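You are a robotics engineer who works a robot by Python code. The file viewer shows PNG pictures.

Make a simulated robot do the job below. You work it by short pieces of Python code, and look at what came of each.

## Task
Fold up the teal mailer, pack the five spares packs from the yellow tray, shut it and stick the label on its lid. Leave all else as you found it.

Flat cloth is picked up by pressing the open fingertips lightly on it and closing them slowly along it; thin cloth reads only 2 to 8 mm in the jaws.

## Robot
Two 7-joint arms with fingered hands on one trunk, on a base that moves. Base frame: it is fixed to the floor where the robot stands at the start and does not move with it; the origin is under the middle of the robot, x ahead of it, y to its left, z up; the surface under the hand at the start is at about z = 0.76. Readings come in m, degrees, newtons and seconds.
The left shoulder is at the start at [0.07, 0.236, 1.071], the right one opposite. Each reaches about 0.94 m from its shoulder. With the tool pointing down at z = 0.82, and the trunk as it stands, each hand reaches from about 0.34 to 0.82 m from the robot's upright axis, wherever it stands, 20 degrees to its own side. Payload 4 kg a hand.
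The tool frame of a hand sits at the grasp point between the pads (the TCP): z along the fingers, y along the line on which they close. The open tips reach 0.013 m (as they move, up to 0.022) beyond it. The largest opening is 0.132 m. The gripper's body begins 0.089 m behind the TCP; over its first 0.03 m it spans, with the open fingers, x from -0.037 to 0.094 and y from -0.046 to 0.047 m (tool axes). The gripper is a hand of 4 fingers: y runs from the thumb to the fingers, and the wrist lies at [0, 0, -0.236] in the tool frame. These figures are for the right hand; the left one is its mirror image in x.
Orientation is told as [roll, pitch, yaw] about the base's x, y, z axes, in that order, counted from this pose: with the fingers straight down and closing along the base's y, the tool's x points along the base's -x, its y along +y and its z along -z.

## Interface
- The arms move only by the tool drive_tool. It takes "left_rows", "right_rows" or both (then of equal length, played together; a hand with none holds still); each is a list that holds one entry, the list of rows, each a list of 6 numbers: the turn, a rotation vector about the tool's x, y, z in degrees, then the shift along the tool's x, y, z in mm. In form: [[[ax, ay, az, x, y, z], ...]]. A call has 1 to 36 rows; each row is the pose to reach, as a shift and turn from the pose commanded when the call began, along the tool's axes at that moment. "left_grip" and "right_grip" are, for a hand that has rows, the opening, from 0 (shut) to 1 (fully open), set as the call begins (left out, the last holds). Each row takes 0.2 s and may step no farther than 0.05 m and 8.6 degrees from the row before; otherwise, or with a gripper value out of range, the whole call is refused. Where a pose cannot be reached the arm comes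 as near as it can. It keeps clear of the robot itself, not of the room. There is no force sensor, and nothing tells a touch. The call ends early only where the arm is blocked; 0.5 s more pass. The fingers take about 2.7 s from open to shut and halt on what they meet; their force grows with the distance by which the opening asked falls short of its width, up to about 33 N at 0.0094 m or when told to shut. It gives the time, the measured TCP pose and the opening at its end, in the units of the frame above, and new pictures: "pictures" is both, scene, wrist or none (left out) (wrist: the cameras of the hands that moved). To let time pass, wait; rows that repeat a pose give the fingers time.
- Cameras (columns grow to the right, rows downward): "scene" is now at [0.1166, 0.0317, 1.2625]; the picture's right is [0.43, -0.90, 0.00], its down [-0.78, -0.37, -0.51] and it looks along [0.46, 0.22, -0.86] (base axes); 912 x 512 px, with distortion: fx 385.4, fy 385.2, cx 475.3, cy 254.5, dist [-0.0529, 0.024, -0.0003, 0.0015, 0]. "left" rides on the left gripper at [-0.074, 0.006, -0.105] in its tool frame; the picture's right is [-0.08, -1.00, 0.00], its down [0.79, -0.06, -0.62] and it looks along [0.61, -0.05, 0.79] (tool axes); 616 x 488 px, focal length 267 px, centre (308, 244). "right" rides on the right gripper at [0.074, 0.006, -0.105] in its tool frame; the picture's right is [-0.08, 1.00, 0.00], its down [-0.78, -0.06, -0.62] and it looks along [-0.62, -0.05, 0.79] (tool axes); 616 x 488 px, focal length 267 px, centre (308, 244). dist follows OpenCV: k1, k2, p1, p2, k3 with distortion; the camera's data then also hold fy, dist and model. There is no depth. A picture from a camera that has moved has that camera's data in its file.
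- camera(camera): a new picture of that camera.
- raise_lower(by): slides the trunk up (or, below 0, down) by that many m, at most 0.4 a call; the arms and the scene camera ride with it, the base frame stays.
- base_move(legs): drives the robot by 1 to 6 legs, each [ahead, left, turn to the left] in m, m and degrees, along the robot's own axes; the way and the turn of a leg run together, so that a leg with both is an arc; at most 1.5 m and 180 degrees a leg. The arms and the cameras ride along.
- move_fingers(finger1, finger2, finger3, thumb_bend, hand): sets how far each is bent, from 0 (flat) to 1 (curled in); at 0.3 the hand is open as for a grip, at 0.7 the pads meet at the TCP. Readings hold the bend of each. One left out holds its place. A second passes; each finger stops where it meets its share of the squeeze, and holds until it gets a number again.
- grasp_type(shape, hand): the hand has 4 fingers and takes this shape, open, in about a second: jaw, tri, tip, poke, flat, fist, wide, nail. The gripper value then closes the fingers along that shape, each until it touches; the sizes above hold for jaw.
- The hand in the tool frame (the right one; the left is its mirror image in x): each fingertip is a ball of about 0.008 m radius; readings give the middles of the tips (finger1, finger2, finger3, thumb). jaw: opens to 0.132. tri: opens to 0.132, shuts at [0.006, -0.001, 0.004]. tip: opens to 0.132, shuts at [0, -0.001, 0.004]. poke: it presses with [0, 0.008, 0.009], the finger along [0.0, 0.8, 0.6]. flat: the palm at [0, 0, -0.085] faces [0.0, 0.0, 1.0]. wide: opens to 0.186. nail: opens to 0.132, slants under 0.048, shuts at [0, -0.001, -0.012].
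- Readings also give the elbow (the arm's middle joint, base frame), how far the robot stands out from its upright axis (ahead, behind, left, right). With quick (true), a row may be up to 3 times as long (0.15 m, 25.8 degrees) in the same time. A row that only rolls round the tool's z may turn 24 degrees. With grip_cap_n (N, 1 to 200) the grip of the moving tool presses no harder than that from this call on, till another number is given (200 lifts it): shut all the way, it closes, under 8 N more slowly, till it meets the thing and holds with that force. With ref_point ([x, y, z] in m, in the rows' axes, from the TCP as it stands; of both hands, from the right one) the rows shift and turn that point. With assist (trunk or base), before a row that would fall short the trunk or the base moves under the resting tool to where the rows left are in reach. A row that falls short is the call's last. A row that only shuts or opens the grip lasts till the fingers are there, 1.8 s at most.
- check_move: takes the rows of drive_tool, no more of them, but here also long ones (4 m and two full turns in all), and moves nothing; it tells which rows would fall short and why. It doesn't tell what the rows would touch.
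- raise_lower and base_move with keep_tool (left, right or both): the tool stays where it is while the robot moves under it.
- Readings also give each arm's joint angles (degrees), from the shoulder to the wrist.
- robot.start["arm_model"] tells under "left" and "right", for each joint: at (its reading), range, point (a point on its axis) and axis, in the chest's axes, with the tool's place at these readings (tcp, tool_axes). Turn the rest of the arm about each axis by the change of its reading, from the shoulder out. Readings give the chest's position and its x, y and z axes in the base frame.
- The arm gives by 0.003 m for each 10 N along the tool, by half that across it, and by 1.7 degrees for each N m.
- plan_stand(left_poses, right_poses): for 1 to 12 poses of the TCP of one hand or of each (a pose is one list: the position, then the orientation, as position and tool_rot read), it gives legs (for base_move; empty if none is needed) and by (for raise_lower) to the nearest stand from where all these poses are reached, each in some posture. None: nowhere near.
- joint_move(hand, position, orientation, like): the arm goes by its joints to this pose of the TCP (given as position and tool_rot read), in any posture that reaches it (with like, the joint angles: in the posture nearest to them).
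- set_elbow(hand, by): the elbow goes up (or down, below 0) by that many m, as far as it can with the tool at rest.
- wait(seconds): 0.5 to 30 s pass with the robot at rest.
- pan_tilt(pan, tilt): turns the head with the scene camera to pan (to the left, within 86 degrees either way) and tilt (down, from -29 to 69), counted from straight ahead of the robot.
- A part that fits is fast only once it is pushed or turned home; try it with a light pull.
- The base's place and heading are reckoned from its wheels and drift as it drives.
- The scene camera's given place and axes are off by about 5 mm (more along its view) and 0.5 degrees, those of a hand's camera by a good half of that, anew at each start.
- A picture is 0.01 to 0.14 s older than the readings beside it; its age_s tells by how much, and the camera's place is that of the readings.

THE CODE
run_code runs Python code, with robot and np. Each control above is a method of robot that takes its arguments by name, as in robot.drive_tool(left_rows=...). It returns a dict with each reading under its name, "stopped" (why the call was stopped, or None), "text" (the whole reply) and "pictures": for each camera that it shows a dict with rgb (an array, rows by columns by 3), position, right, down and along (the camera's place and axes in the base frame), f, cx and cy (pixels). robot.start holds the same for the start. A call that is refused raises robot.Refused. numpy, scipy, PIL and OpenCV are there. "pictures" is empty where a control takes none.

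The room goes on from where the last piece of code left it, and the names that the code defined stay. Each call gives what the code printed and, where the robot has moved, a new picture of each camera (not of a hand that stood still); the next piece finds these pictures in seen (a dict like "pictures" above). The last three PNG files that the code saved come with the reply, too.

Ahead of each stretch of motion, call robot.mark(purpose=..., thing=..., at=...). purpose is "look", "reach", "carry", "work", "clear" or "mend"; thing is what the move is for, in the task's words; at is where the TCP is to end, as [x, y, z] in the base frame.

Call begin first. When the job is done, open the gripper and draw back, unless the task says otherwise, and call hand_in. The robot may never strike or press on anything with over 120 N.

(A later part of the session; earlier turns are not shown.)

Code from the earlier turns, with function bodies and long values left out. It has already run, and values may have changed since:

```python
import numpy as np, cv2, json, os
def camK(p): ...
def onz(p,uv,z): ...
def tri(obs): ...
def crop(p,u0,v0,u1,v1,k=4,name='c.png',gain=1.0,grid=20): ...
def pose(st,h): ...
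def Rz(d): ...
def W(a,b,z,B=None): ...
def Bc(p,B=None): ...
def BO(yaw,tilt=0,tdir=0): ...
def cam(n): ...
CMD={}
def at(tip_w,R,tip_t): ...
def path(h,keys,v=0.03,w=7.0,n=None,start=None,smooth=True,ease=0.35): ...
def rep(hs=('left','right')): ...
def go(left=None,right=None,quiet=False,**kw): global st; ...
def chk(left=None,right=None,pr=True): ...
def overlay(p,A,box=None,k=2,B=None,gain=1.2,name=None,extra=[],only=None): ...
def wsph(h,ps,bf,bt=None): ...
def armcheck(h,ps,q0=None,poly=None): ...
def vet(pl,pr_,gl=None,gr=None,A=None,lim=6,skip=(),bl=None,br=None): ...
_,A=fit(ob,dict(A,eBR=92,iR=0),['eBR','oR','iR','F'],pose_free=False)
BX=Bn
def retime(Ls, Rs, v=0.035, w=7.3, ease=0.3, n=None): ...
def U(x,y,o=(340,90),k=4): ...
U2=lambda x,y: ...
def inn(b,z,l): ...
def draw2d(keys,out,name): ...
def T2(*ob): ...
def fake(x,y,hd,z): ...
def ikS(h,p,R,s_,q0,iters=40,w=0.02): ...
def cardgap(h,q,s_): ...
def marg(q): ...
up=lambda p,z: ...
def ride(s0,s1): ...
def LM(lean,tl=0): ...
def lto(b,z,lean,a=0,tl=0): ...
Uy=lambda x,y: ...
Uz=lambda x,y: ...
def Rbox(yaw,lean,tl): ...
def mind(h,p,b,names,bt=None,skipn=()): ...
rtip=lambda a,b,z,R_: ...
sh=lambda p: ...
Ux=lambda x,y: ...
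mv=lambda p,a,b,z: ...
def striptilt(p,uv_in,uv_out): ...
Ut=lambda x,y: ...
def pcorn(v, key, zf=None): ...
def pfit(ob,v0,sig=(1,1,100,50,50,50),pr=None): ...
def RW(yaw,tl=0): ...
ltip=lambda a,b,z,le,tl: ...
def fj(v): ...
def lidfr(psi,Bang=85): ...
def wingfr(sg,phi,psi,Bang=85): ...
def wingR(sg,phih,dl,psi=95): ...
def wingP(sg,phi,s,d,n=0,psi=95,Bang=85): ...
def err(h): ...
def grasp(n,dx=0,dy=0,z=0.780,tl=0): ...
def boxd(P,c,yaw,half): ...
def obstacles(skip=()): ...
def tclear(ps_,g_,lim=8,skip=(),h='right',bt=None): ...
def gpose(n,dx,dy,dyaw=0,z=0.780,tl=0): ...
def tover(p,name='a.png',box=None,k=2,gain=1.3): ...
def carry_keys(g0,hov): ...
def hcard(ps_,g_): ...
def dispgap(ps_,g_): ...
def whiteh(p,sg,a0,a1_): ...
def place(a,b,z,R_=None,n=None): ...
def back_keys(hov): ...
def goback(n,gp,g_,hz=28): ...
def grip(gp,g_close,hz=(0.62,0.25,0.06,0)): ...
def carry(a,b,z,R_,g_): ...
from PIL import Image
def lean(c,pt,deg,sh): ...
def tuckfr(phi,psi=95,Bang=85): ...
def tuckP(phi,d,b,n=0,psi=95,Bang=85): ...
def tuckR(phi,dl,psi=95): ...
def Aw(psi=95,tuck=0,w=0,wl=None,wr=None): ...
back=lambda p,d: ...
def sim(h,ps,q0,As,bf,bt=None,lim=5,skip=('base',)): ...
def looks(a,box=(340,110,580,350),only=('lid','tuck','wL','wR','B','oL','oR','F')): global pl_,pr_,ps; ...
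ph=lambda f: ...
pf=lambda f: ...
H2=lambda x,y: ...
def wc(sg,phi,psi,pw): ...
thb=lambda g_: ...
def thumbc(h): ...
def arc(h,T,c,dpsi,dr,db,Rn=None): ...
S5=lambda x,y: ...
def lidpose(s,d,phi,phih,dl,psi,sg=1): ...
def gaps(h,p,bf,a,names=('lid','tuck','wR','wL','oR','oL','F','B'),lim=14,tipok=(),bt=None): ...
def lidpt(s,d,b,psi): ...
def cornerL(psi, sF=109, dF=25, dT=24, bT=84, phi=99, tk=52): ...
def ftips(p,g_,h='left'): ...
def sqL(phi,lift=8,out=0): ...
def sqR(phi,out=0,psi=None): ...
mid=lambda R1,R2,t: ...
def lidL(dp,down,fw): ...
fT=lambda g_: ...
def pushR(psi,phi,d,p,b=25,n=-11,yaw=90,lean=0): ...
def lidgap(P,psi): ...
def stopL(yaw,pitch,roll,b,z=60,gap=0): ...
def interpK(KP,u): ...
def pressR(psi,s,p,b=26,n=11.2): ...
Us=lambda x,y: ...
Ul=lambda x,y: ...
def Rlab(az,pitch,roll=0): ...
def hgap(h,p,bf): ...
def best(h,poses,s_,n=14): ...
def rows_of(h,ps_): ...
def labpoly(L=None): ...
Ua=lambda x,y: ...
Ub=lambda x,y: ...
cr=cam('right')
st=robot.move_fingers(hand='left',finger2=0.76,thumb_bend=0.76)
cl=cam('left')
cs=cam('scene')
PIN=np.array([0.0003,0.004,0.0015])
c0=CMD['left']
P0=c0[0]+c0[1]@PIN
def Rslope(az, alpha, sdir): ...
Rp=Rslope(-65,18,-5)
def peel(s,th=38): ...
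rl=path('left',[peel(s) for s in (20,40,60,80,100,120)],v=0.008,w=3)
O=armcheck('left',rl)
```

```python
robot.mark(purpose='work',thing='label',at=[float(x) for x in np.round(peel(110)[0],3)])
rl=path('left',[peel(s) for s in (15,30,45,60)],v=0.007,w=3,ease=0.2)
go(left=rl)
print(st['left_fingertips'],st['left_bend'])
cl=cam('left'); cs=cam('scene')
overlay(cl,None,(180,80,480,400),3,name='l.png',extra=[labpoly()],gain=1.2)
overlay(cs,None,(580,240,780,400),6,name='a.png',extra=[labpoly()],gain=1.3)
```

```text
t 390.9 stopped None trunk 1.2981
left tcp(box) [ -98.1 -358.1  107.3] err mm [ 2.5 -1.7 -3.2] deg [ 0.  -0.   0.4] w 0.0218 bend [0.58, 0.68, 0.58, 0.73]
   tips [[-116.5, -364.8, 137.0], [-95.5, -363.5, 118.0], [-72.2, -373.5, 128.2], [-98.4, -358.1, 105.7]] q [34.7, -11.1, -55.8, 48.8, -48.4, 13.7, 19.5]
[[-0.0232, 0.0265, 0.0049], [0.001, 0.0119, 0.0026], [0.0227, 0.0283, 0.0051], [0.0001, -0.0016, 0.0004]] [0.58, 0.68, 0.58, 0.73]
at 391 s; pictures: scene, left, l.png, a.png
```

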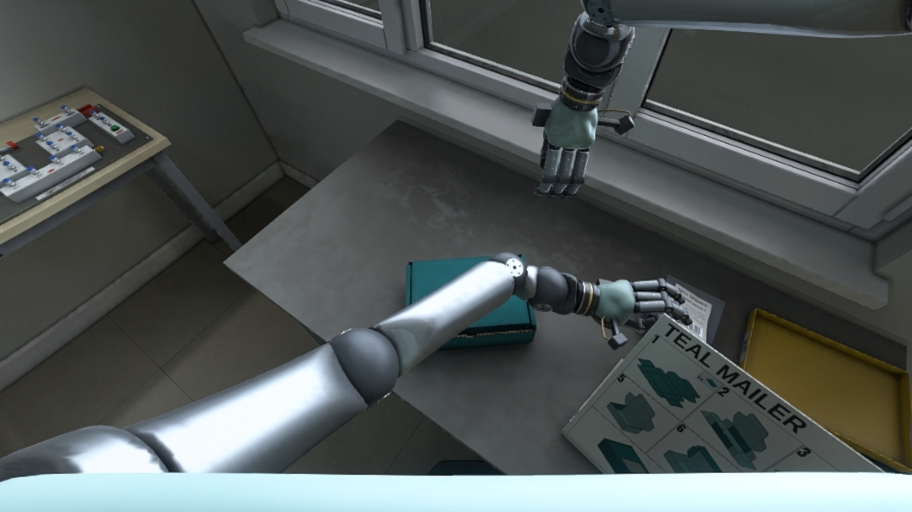

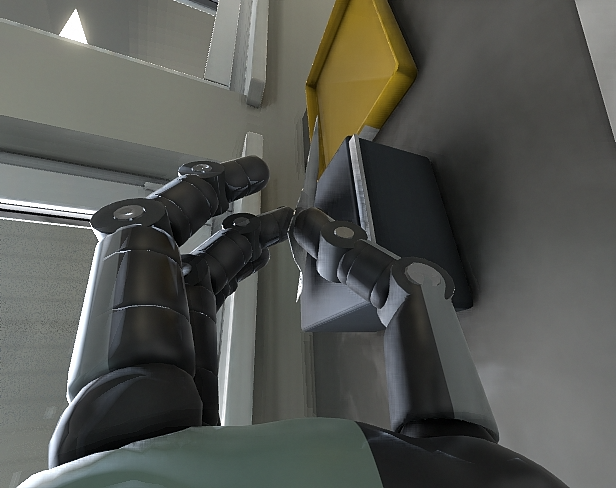

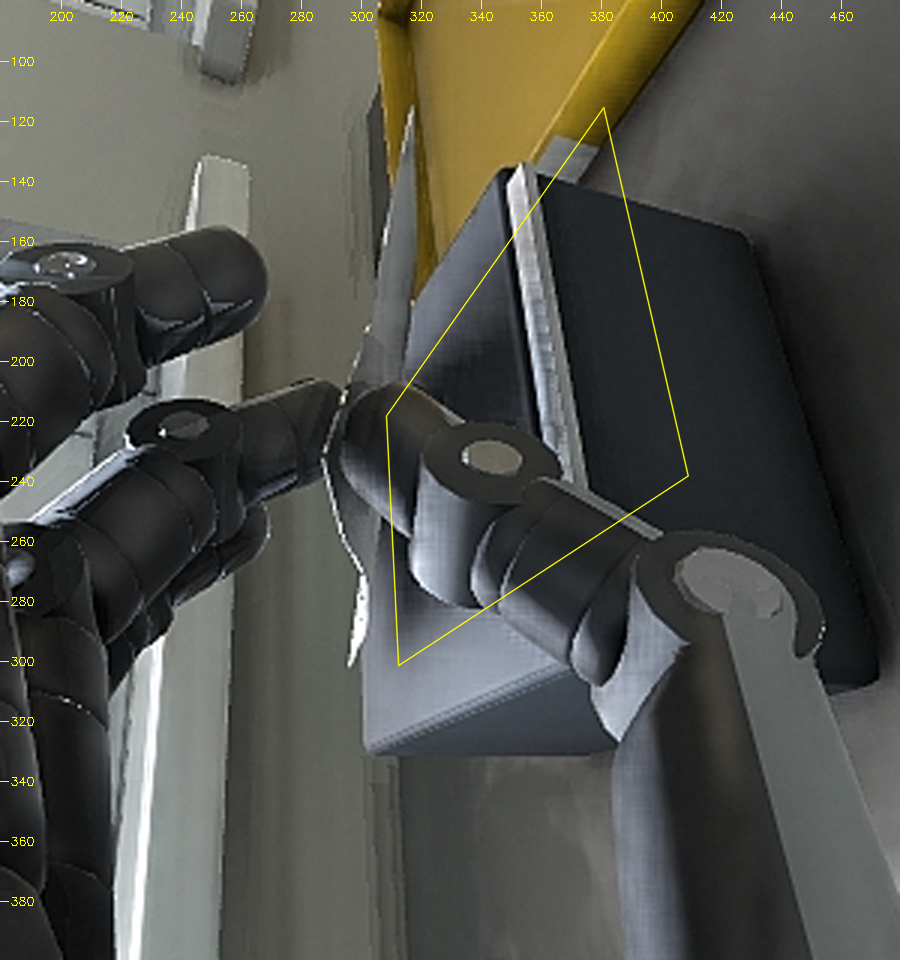

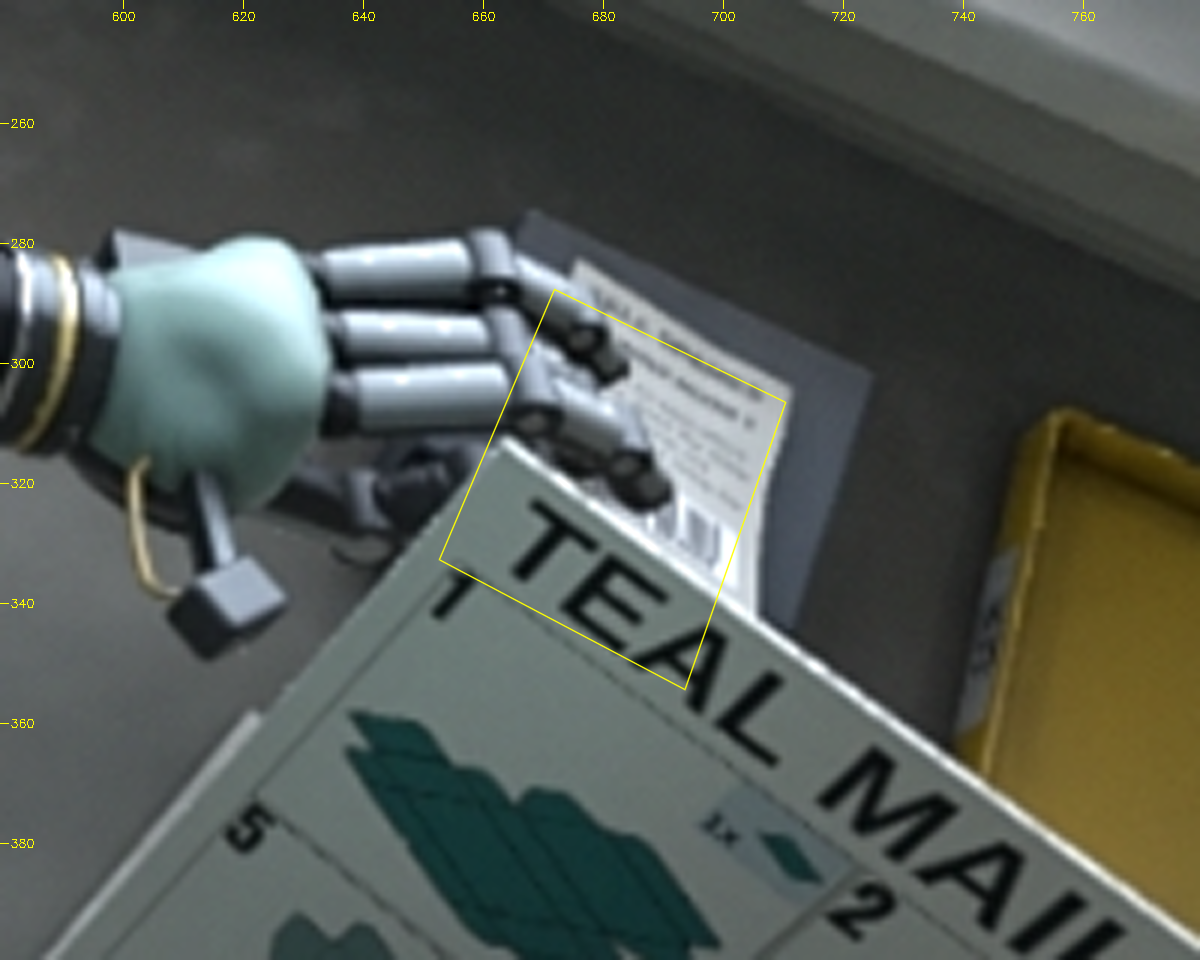

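```python
p1=peel(60)
e1=at(P0+np.array([0.016,0.004,0.062]),Rp,PIN)
e2=at(P0+np.array([0.016,0.016,0.082]),Rz(3)@Rp,PIN)
for p in (e1,e2): print(hgap('left',p,0.62))
rl=path('left',[e1,e2],v=0.009,w=3,ease=0.2)
print(chk(rl,None))
robot.mark(purpose='work',thing='label',at=[float(x) for x in np.round(e2[0],3)])
go(left=rl)
print(st['left_fingertips'],st['left_bend'])
cl=cam('left'); cs=cam('scene'); cr=cam('right')
overlay(cl,None,(180,80,480,400),3,name='l.png',gain=1.2)
overlay(cs,None,(580,220,780,380),6,name='a.png',extra=[labpoly()],gain=1.3)
```

```text
{'card': ('cam', 20), 'table': ('th.0', 88), 'disp': ('th.1', 32)}
{'card': ('cam', 16), 'table': ('th.0', 108), 'disp': ('th.1', 49)}
CHECK 7 0 every row is in reach
every row is in reach
t 392.8 stopped None trunk 1.2981
left tcp(box) [ -83.3 -348.5  151.7] err mm [ 5.1 -2.4 -3.9] deg [-0.1 -0.   0.2] w 0.0218 bend [0.58, 0.68, 0.58, 0.73]
   tips [[-100.1, -355.5, 182.3], [-80.0, -353.5, 162.3], [-55.8, -361.9, 171.8], [-83.7, -348.5, 150.1]] q [31.2, -7.5, -50.7, 61.8, -48.8, 6.8, 26.4]
[[-0.0232, 0.0265, 0.0049], [0.001, 0.0119, 0.0026], [0.0227, 0.0283, 0.0051], [0.0001, -0.0016, 0.0004]] [0.58, 0.68, 0.58, 0.73]
at 393 s; pictures: scene, left, l.png, a.png
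```

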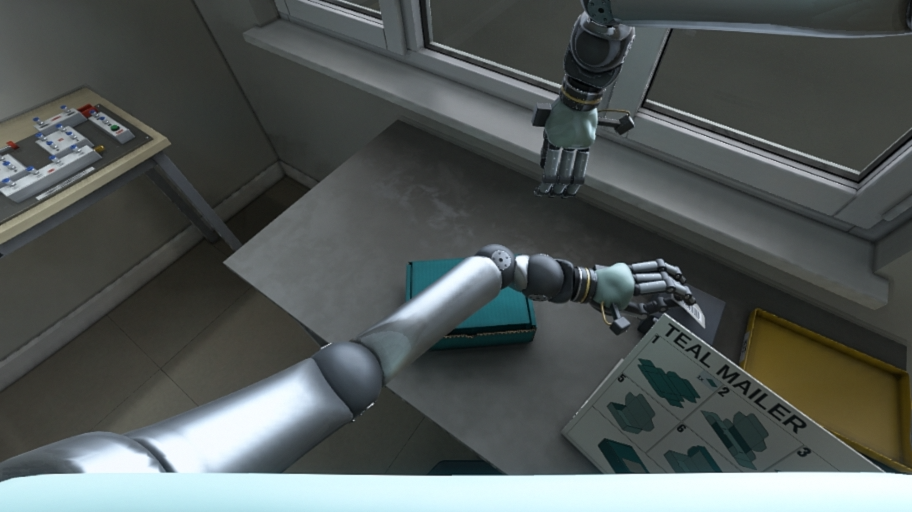

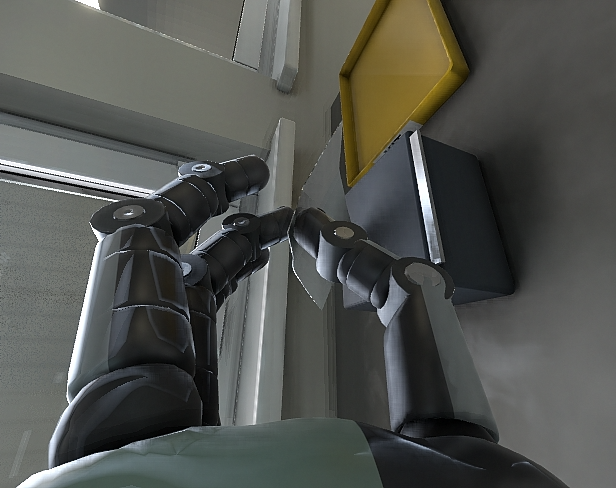

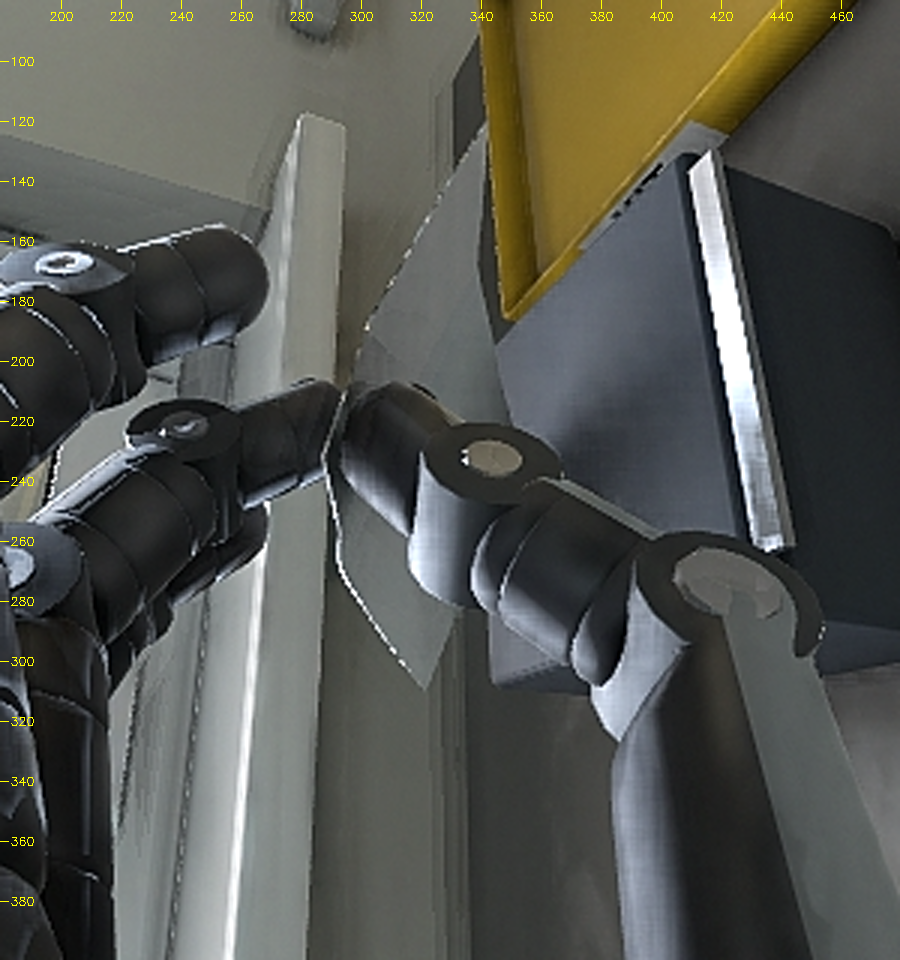

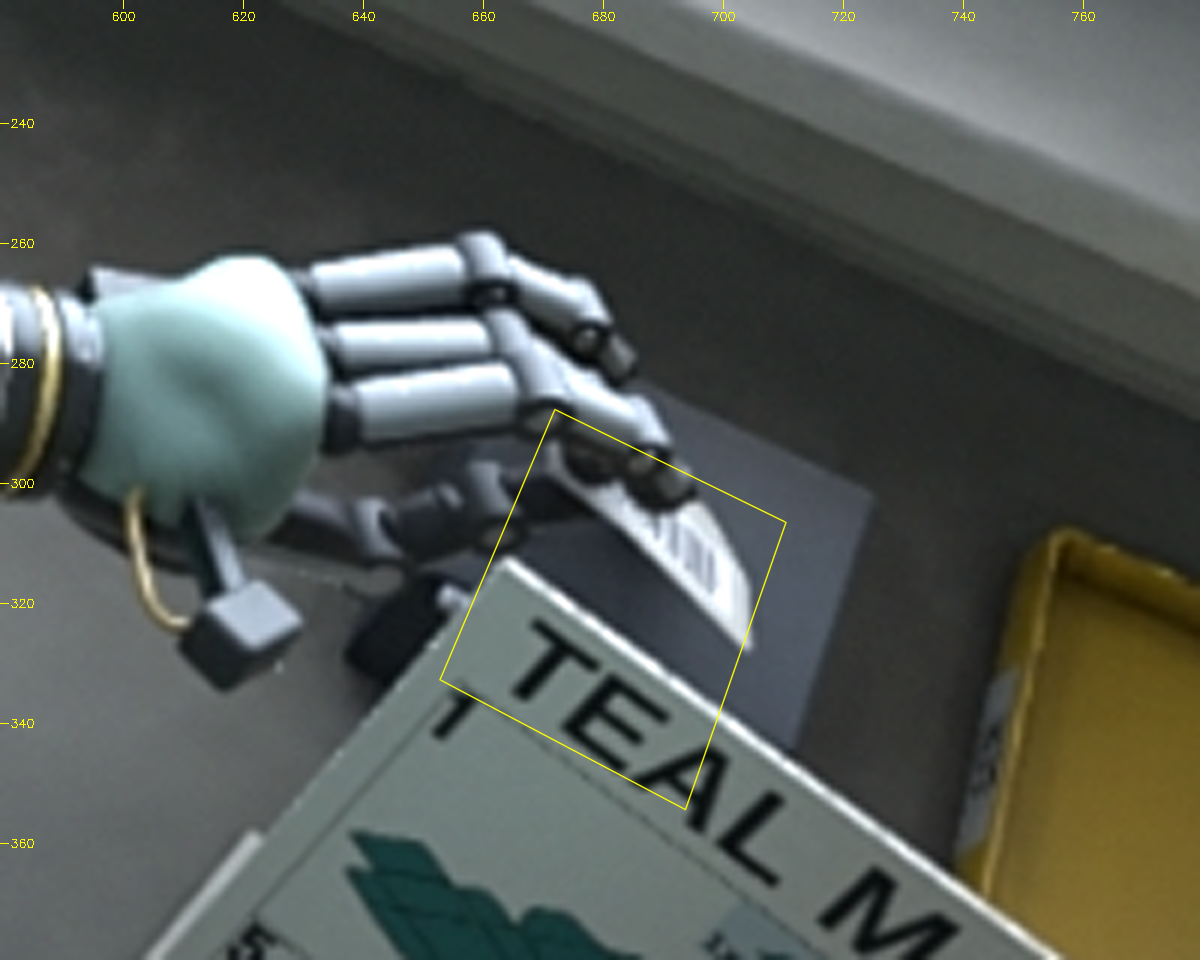

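```python
def rayw(p,uv):
    K,d,Rm,c=camK(p); x=cv2.undistortPoints(np.array([[uv]],float),K,np.array(d,float)).ravel(); v=Rm.T@np.array([x[0],x[1],1.]); return c,v/np.linalg.norm(v)
def onsph(p,uv,C,r):
    c,v=rayw(p,uv); b=v@(C-c); D=b*b-((C-c)@(C-c)-r*r)
    return [c+v*(b+s*np.sqrt(max(D,0))) for s in (-1,1)],D
pl=pose(st,'left'); Pn=pl[0]+pl[1]@np.array([0.0005,0.005,0.0015]); print('pinch',Pn)
for nm,uv,r in (('NR',(342,122),0.059),('FL',(321.3,309),0.100),('FL',(321.3,309),0.096)):
    S,D=onsph(cl,uv,Pn,r); print(nm,[np.round((s-Pn)*1000) for s in S],D>0)
def tri2(p1,u1,p2,u2):
    c1,v1=rayw(p1,u1); c2,v2=rayw(p2,u2); t=np.linalg.lstsq(np.c_[v1,-v2],c2-c1,rcond=None)[0]; a,b=c1+t[0]*v1,c2+t[1]*v2; return (a+b)/2,np.linalg.norm(a-b)
q,e=tri2(cl,(342,122),cs,(705,327.5)); print('NR',np.round((q-Pn)*1000),e)
crop(cl,270,100,400,330,5,'l.png',2.0)
Image.fromarray(cr['rgb']).resize((1232,976)).save('r.png')
```

```text
pinch [ 0.6214 -0.3386  0.9191]
NR [array([-58.,  -3.,   9.]), array([-16., -55., -15.])] True
FL [array([-81.,  53.,  25.]), array([ 83.,  25., -50.])] True
FL [array([-77.,  52.,  23.]), array([ 79.,  26., -48.])] True
NR [-10. -63. -19.] 0.0006076513118744621
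at 393 s; pictures: l.png, r.png
```

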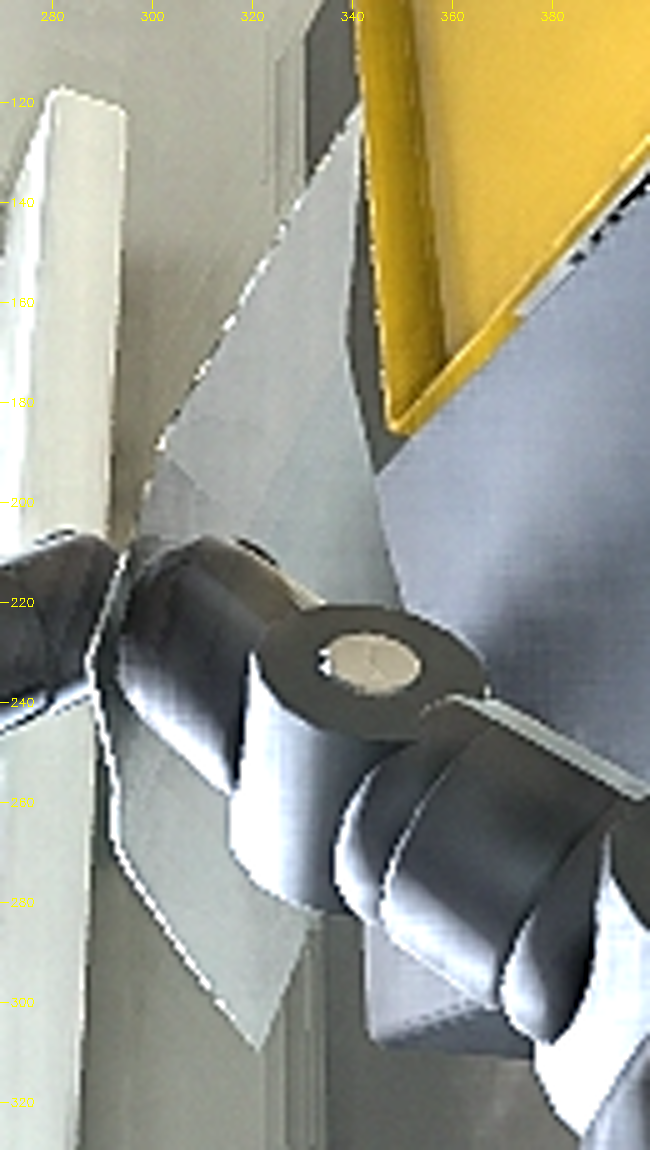

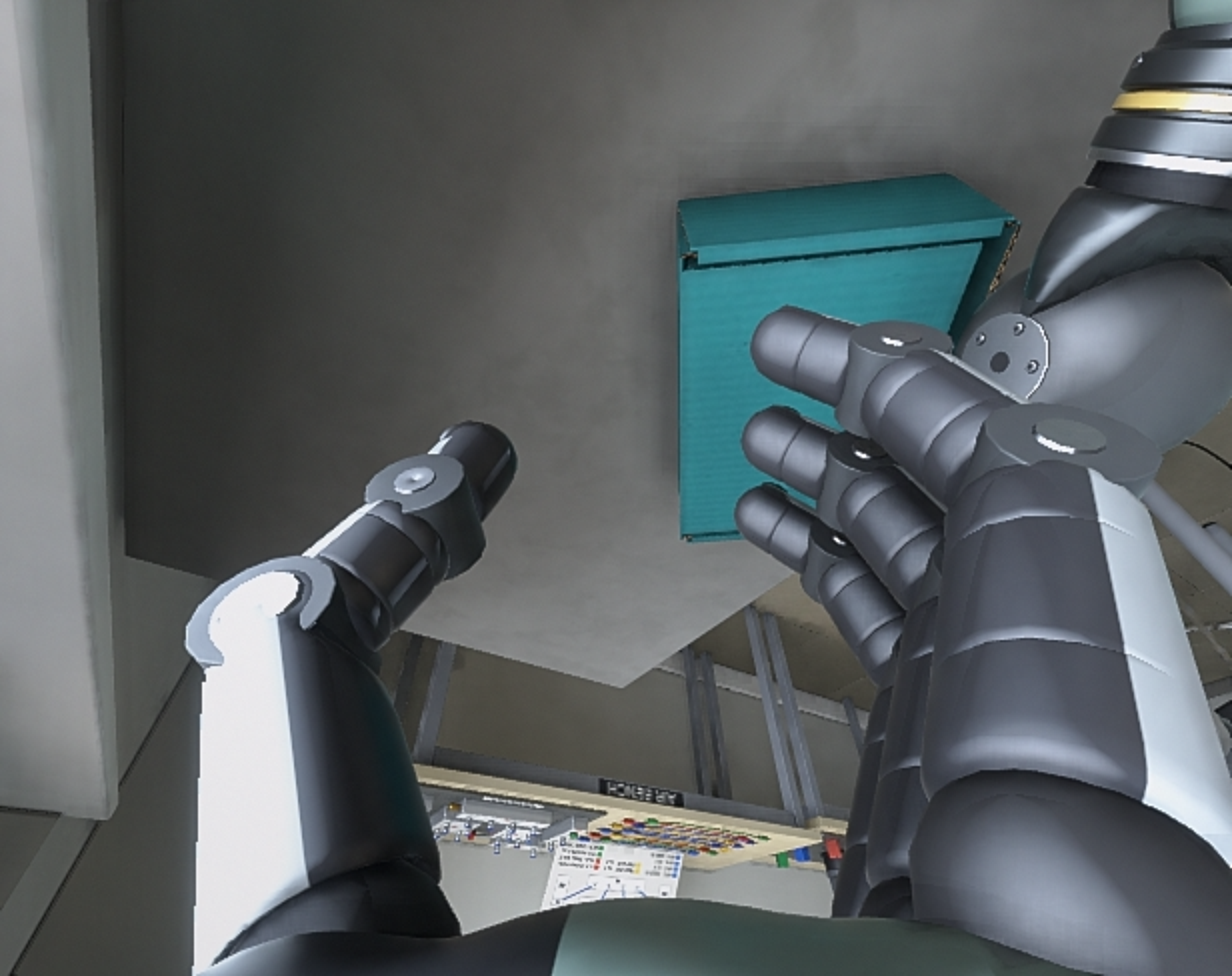

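```python
print(A)
PIN=np.array([0.0005,0.005,0.0015])
TH=BX['th']
def Lp(a,b,h,azb,alpha,sdb): return at(W(a,b,75+h),Rslope(TH+azb,alpha,TH+sdb),PIN)
for alpha,sd in ((18,0),(20,-30),(25,-45),(25,-66),(30,-45),(30,-66),(35,-55)):
    for h in (30,22,16):
        p=Lp(-40,0,h,-66,alpha,sd); print(alpha,sd,h,gaps('left',p,0.68,A,lim=30,bt=0.73))
```

```text
{'F': np.float64(84.54194980835618), 'eFR': 90, 'oR': 90, 'eBR': 90, 'iR': 180, 'eFL': 90.0, 'oL': 90, 'iL': 180, 'eBL': 90.0, 'B': np.float64(86.31597926304734), 'lid': np.float64(94.68402073695266), 'tuck': 86, 'wL': 90, 'wR': 90}
18 0 30 {'lid': ('th.1', -12.3), 'tuck': ('th.0', -11.4), 'wL': ('palm', 11.8), 'oL': ('palm', 1.2), 'F': ('th.0', -8.8)}
18 0 22 {'lid': ('th.1', -10.6), 'tuck': ('th.0', -11.8), 'wL': ('palm', 5.5), 'oL': ('palm', -6.2), 'F': ('th.0', -13.2)}
18 0 16 {'lid': ('th.2', -9.1), 'tuck': ('th.0', -12.1), 'wL': ('palm', 1.0), 'oL': ('palm', -11.7), 'F': ('palm', -13.8)}
20 -30 30 {'lid': ('th.0', -8.8), 'tuck': ('th.0', -8.2), 'wL': ('palm', 28.1), 'oL': ('palm', 20.2), 'F': ('th.0', -0.7)}
20 -30 22 {'lid': ('th.1', -11.7), 'tuck': ('th.0', -12.6), 'wL': ('palm', 20.9), 'oL': ('palm', 12.4), 'F': ('th.0', -5.3)}
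20 -30 16 {'lid': ('th.2', -9.9), 'tuck': ('th.0', -12.9), 'wL': ('palm', 15.6), 'oL': ('palm', 6.6), 'F': ('th.0', -8.4)}
25 -45 30 {'lid': ('th.0', -2.2), 'tuck': ('th.0', -1.3), 'F': ('th.0', 4.0)}
25 -45 22 {'lid': ('th.0', -10.0), 'tuck': ('th.0', -9.3), 'wL': ('th.0', 28.9), 'oL': ('palm', 27.5), 'F': ('th.0', 0.3)}
25 -45 16 {'lid': ('th.1', -10.5), 'tuck': ('th.0', -13.2), 'wL': ('th.0', 25.4), 'oL': ('palm', 21.7), 'F': ('th.0', -2.6)}
25 -66 30 {'lid': ('th.0', -1.3), 'tuck': ('th.0', 0.9), 'F': ('th.0', 9.8)}
25 -66 22 {'lid': ('th.0', -9.3), 'tuck': ('th.0', -5.8), 'wL': ('th.0', 26.4), 'oL': ('th.0', 27.9), 'F': ('th.0', 5.7)}
25 -66 16 {'lid': ('th.0', -11.7), 'tuck': ('th.0', -7.8), 'wL': ('th.0', 22.4), 'oL': ('th.0', 23.2), 'F': ('th.0', 3.3)}
30 -45 30 {'lid': ('th.1', 3.1), 'tuck': ('th.0', 4.3), 'F': ('th.0', 6.2)}
30 -45 22 {'lid': ('th.1', -4.9), 'tuck': ('th.0', -3.6), 'F': ('th.0', 1.1)}
30 -45 16 {'lid': ('th.1', -10.9), 'tuck': ('th.0', -9.3), 'F': ('th.0', -0.6)}
30 -66 30 {'lid': ('th.1', 3.3), 'tuck': ('th.0', 5.9), 'F': ('th.0', 12.2)}
30 -66 22 {'lid': ('th.1', -4.7), 'tuck': ('th.0', -1.6), 'F': ('th.0', 8.1)}
30 -66 16 {'lid': ('th.1', -10.7), 'tuck': ('th.0', -6.6), 'wL': ('th.0', 27.8), 'F': ('th.0', 5.6)}
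35 -55 30 {'lid': ('th.1', 5.8), 'tuck': ('th.1', 10.1), 'F': ('th.0', 12.6)}
35 -55 22 {'lid': ('th.1', -2.2), 'tuck': ('th.1', 2.3), 'F': ('th.0', 6.6)}
35 -55 16 {'lid': ('th.1', -8.2), 'tuck': ('th.0', -3.4), 'F': ('th.0', 3.3)}
at 393 s; pictures: none, as the robot has not moved
```

```python
c0=CMD['left']; print('now pinch box',np.round(Bc(c0[0]+c0[1]@PIN)))
HOV=Lp(-14,-8,92,-66,17,4)
k1=Lp(-68,-270,104,-92,18,-27); k2=Lp(-35,-130,108,-77,17.5,-9)
rl=path('left',[k1,k2,HOV],v=0.028,w=4,ease=0.5)
print(len(rl))
RR=BO(90,8,90)
RH=(W(78,-112,168),RR)
nr=9
rr=[CMD['right']]*(len(rl)-nr+2)+path('right',[RH],n=nr,ease=0.6)
rl2=rl+[rl[-1]]*2
print(vet(rl2,rr,A=A,bl=0.62,br=0.54))
for p in rl[:6]: print(hgap('left',p,0.62))
# label corner clearance on the way
hang={'NR':np.array([-10,-63,-19.]),'FL':np.array([83,25,-50.]),'FR':np.array([75,-48,-70.])}
Rn=pose(st,'left')[1]
for i,p in enumerate(rl):
    pn=p[0]+p[1]@PIN; q=[pn+p[1]@Rn.T@v/1000 for v in hang.values()]
    N,P,r_=wsph('right',rr[i],0.54)
    print(i,[np.round(Bc(x)) for x in q], round(min((np.linalg.norm(P-x,axis=1)-r_).min() for x in q)*1000))
```

```text
now pinch box [ -87. -349.  160.]
16
left err 0.000 margins [ 60.  18.  98.  35.  35. 108. 135.] end [ -6.  29. -21. 109. -36.   7.  37.] arm-obstacle mm 139
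right err 0.000 margins [ 58.  44.  25.  57.  21.  87. 139.] end [ 103.   21. -121.   87.  -57.   17.  -26.] arm-obstacle mm 250
hand gap (72, 'f2.2', 'f3.1', 17)
CHECK 18 18 every row is in reach
every row is in reach
{'card': ('cam', 21), 'table': ('th.0', 112), 'disp': ('th.1', 55)}
{'card': ('cam', 30), 'table': ('th.0', 117), 'disp': ('th.2', 66)}
{'card': ('cam', 44), 'table': ('th.0', 121), 'disp': ('th.2', 79)}
{'card': ('cam', 61), 'table': ('th.0', 125), 'disp': ('th.2', 93)}
{'card': ('f1.1', 76), 'table': ('th.0', 127), 'disp': ('th.2', 109)}
{'card': ('f1.2', 86), 'table': ('th.0', 128), 'disp': ('th.2', 128)}
0 [array([-130., -381.,  145.]), array([  -3., -367.,  114.]), array([ -53., -420.,   94.])] 246
1 [array([-125., -367.,  150.]), array([   2., -349.,  119.]), array([ -47., -404.,   99.])] 228
2 [array([-119., -349.,  156.]), array([   7., -328.,  124.]), array([ -40., -384.,  105.])] 208
3 [array([-112., -330.,  160.]), array([  13., -303.,  127.]), array([ -32., -362.,  109.])] 187
4 [array([-104., -308.,  162.]), array([  19., -276.,  129.]), array([ -23., -337.,  111.])] 166
5 [array([ -96., -285.,  164.]), array([  26., -248.,  130.]), array([ -13., -310.,  113.])] 147
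6 [array([ -86., -261.,  165.]), array([  33., -217.,  131.]), array([  -3., -282.,  114.])] 131
7 [array([ -77., -236.,  166.]), array([  40., -187.,  132.]), array([   7., -253.,  115.])] 121
8 [array([ -68., -210.,  166.]), array([  47., -156.,  133.]), array([  17., -224.,  115.])] 119
9 [array([ -60., -185.,  167.]), array([  52., -125.,  133.]), array([  26., -195.,  116.])] 115
10 [array([ -53., -161.,  166.]), array([ 57., -97., 132.]), array([  34., -167.,  115.])] 109
11 [array([ -46., -139.,  163.]), array([ 61., -70., 129.]), array([  40., -142.,  113.])] 105
12 [array([ -40., -117.,  160.]), array([ 65., -46., 126.]), array([  46., -118.,  110.])] 102
13 [array([-35., -98., 157.]), array([ 68., -24., 123.]), array([ 52., -96., 106.])] 93
14 [array([-31., -83., 154.]), array([ 70.,  -5., 120.]), array([ 56., -78., 103.])] 84
15 [array([-28., -71., 151.]), array([ 71.,   8., 117.]), array([ 58., -65., 101.])] 78
at 393 s; pictures: scene
```

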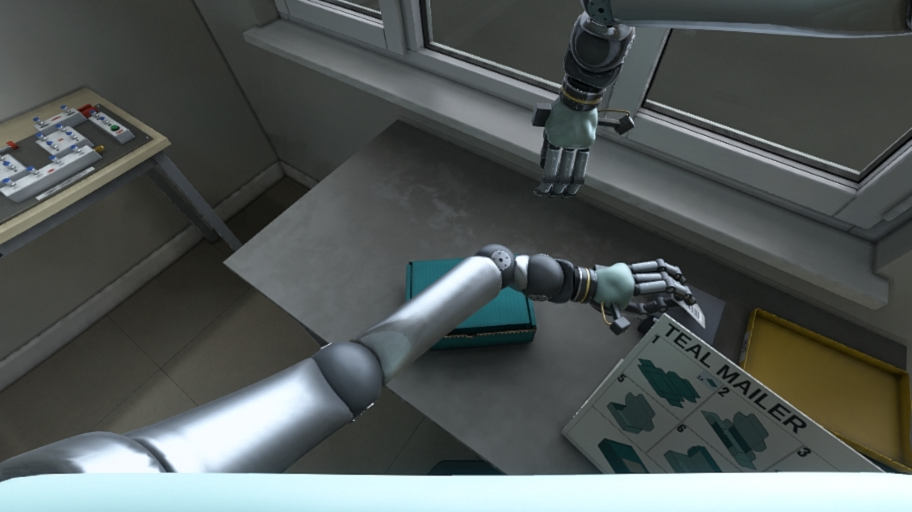

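```python
rr=[CMD['right']]*(len(rl)-nr)+path('right',[RH],n=nr,ease=0.6)
print(vet(rl,rr,A=A,bl=0.62,br=0.54))
robot.mark(purpose='carry',thing='label',at=[float(x) for x in np.round(Lp(-36,-1,30,-66,35,-55)[0],3)])
go(left=rl,right=rr)
print(st['left_fingertips'],st['left_bend'])
TGT=[W(59,19,75),W(59,-57,75),W(-54.5,-57,74),W(-54.5,19,74),W(59,19,75)]
def look3(box=(380,190,580,370)):
    global cl,cs,cr
    cl=cam('left'); cs=cam('scene'); cr=cam('right')
    overlay(cl,A,None,2,name='l.png',gain=1.2,extra=[TGT],only=('lid',))
    overlay(cr,A,None,2,name='r.png',gain=1.0,extra=[TGT],only=('lid',))
    overlay(cs,A,box,6,name='a.png',extra=[TGT],gain=1.4,only=('lid',))
look3()
```

```text
left err 0.000 margins [ 60.  18.  98.  35.  35. 108. 135.] end [ -6.  29. -21. 109. -36.   7.  37.] arm-obstacle mm 139
right err 0.000 margins [ 58.  44.  25.  57.  21.  87. 139.] end [ 103.   21. -121.   87.  -57.   17.  -26.] arm-obstacle mm 250
hand gap (51, 'f3.2', 'f3.2', 11)
CHECK 16 16 every row is in reach
every row is in reach
t 397.2 stopped None trunk 1.2966
left tcp(box) [-13.9 -10.  161.2] err mm [ 2.6 -3.1 -1.3] deg [0.4 0.1 0.4] w 0.0218 bend [0.58, 0.68, 0.58, 0.73]
   tips [[-24.2, -23.9, 192.3], [-8.5, -11.8, 172.0], [16.1, -4.6, 181.5], [-14.1, -10.4, 159.6]] q [-5.0, 28.5, -21.1, 108.5, -35.7, 6.4, 36.7]
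right tcp(box) [  78.7 -111.8  168.6] err mm [0.7 0.2 0.6] deg [-0.3  0.4  0. ] w 0.0528 bend [0.54, 0.54, 0.54, 0.54]
   tips [[43.5, -134.2, 160.8], [44.2, -111.0, 163.6], [44.6, -88.3, 167.3], [114.6, -111.1, 164.4]] q [103.2, 20.4, -122.1, 86.6, -56.2, 17.6, -25.7]
[[-0.0232, 0.0265, 0.0049], [0.001, 0.0119, 0.0026], [0.0227, 0.0283, 0.0051], [0.0001, -0.0016, 0.0004]] [0.58, 0.68, 0.58, 0.73]
at 397 s; pictures: scene, right, left, l.png, r.png, a.png
```

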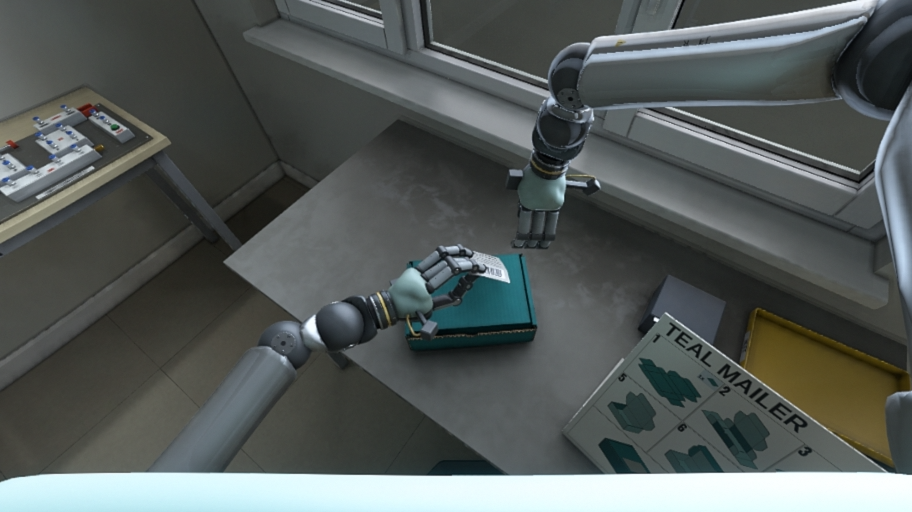

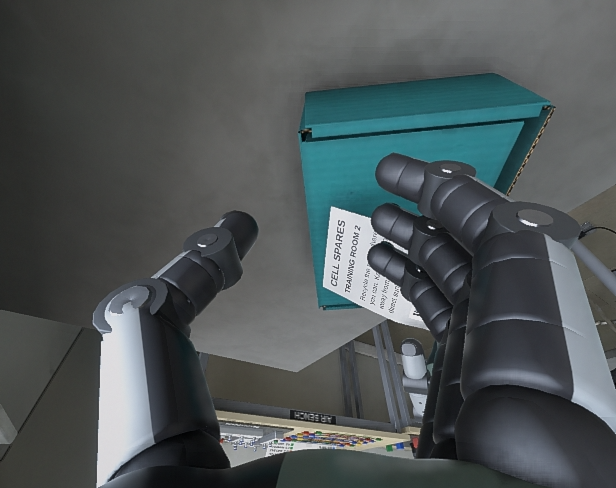

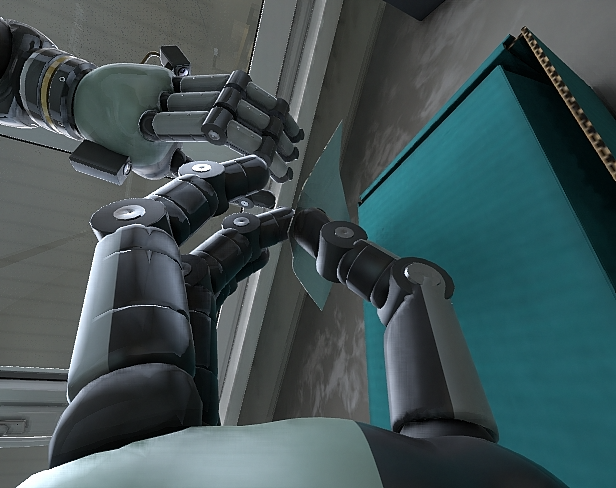

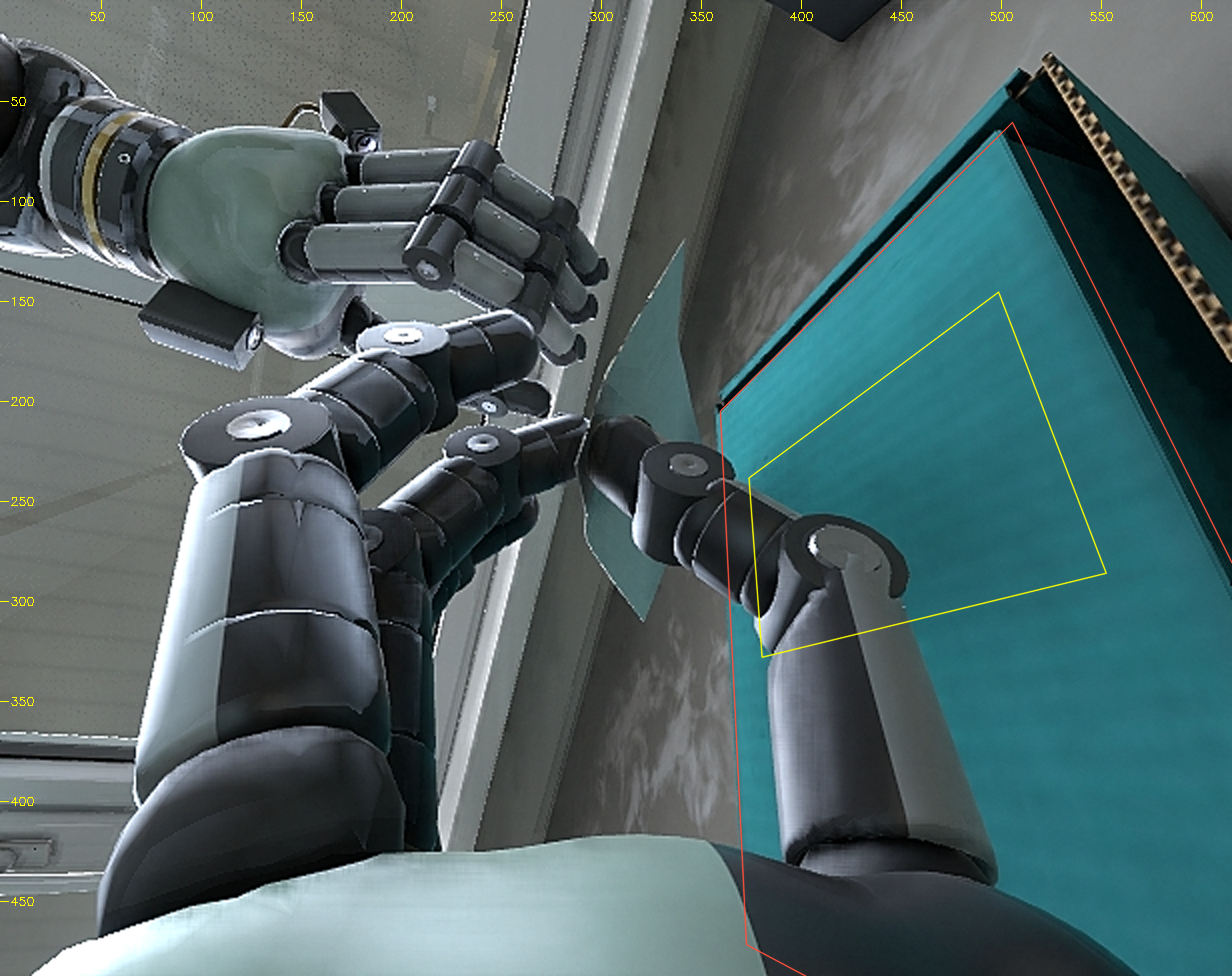

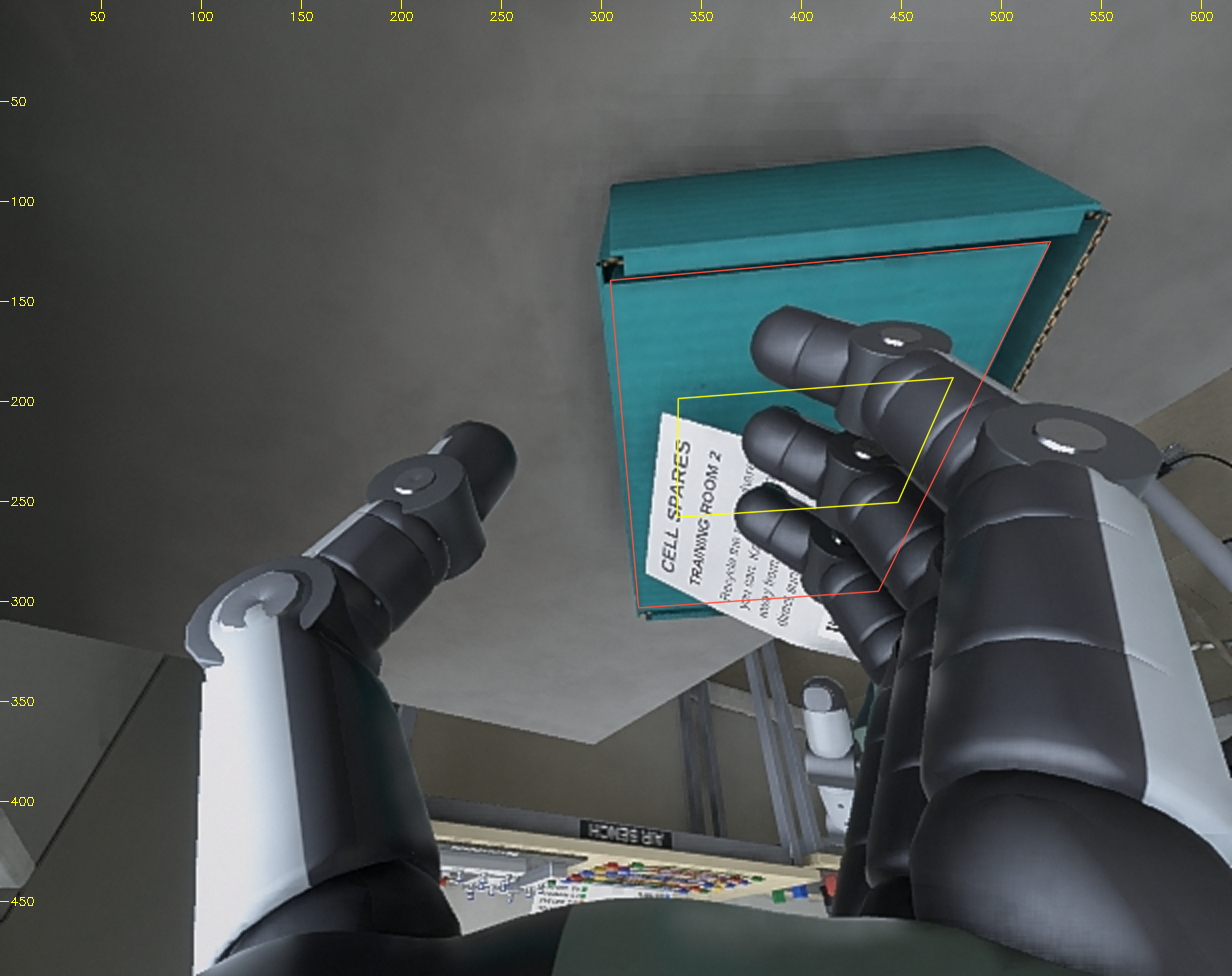

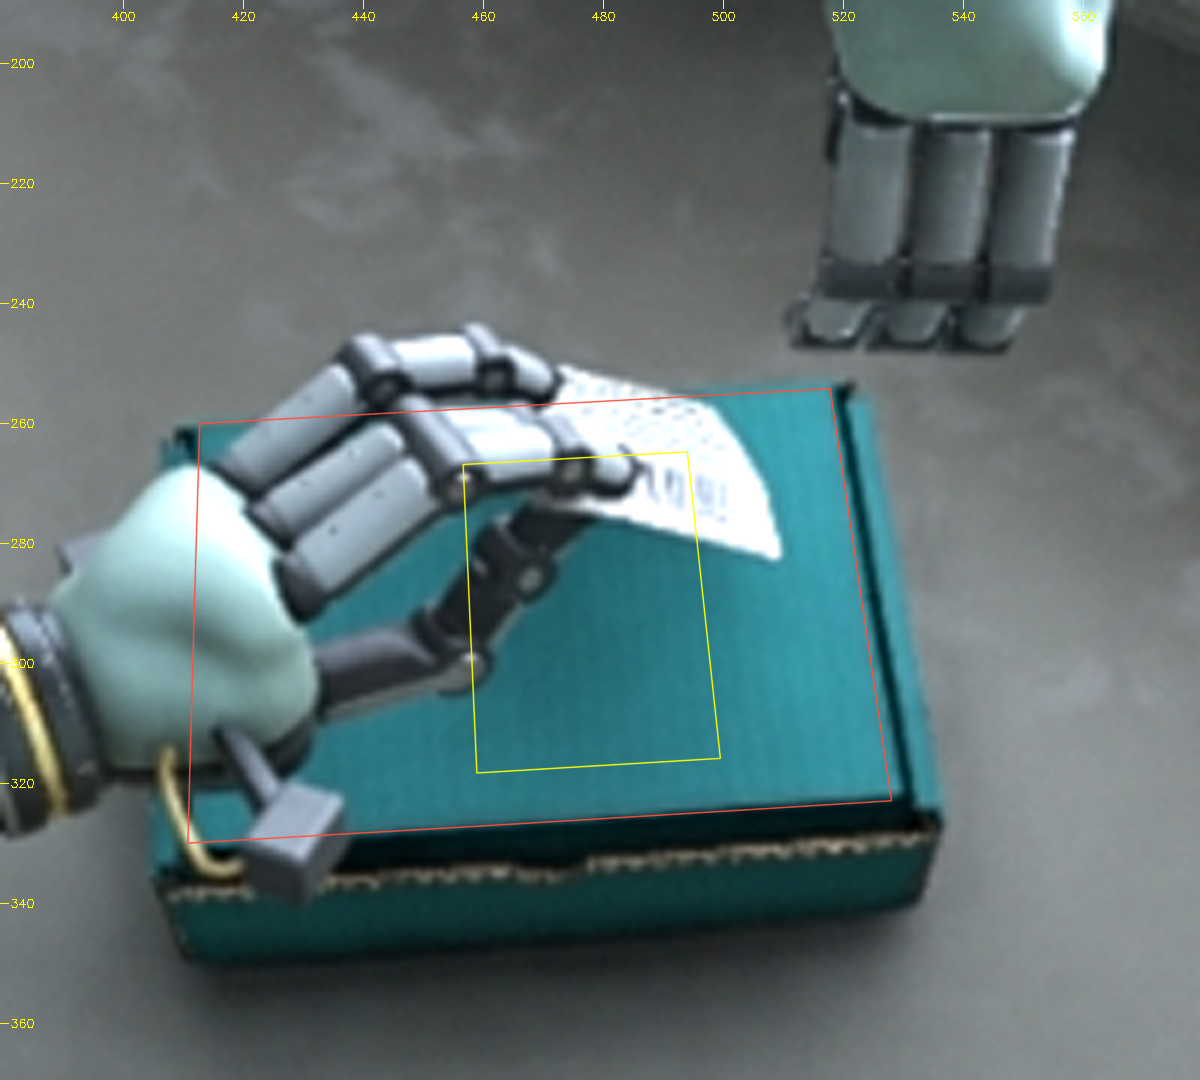

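```python
pl=pose(st,'left'); Pn=pl[0]+pl[1]@PIN; print('pinch',np.round(Bc(Pn),1))
FL,e=tri([(cr,(322.3,286.6)),(cl,(321,310))]); print('FL',np.round(Bc(FL),1),e,np.linalg.norm(FL-Pn))
NR,e=tri([(cs,(509.3,282.3)),(cl,(342,119))]); print('NR',np.round(Bc(NR),1),e,np.linalg.norm(NR-Pn))
S,D=onsph(cr,(330.7,205.7),FL,0.076); print('FR',[np.round(Bc(s),1) for s in S],[np.linalg.norm(s-NR) for s in S],[np.linalg.norm(s-Pn) for s in S])
NL,e=tri([(cs,(468.5,273)),(cl,(289,232))]); print('NL',np.round(Bc(NL),1),e)
crop(cr,300,180,460,350,6,'r.png',1.0); crop(cl,260,100,400,330,4,'l.png',1.6)
# lid corners seen by the right camera
for uv in ((305,141),(523,121),(319,304)):
    print(np.round(Bc(onz(cr,uv,0.838)),1))
```

```text
pinch [-11.4 -11.1 165.7]
FL [ 76.7   7.9 116.7] [array([ 0.4, -1. ]), array([-1.1,  0.6])] 0.10257398861072287
NR [-26.4 -73.1 149.6] [array([-0.2, -0.4]), array([ 0.9, -1. ])] 0.0657904259625029
FR [array([ 66.6, -63.2,  91.9]), array([ 64.2, -34.2,  54.7])] [np.float64(0.10991190519420826), np.float64(0.13687123656646283)] [np.float64(0.11932967728860973), np.float64(0.1362535850709696)]
NL [-15.8  -2.1 171. ] [array([-0.5, -0.4]), array([ 1.2, -1.9])]
[  82.9 -108.9   75. ]
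[ -65.7 -110.7   75. ]
[ 82.7 106.9  75. ]
at 397 s; pictures: r.png, l.png
```

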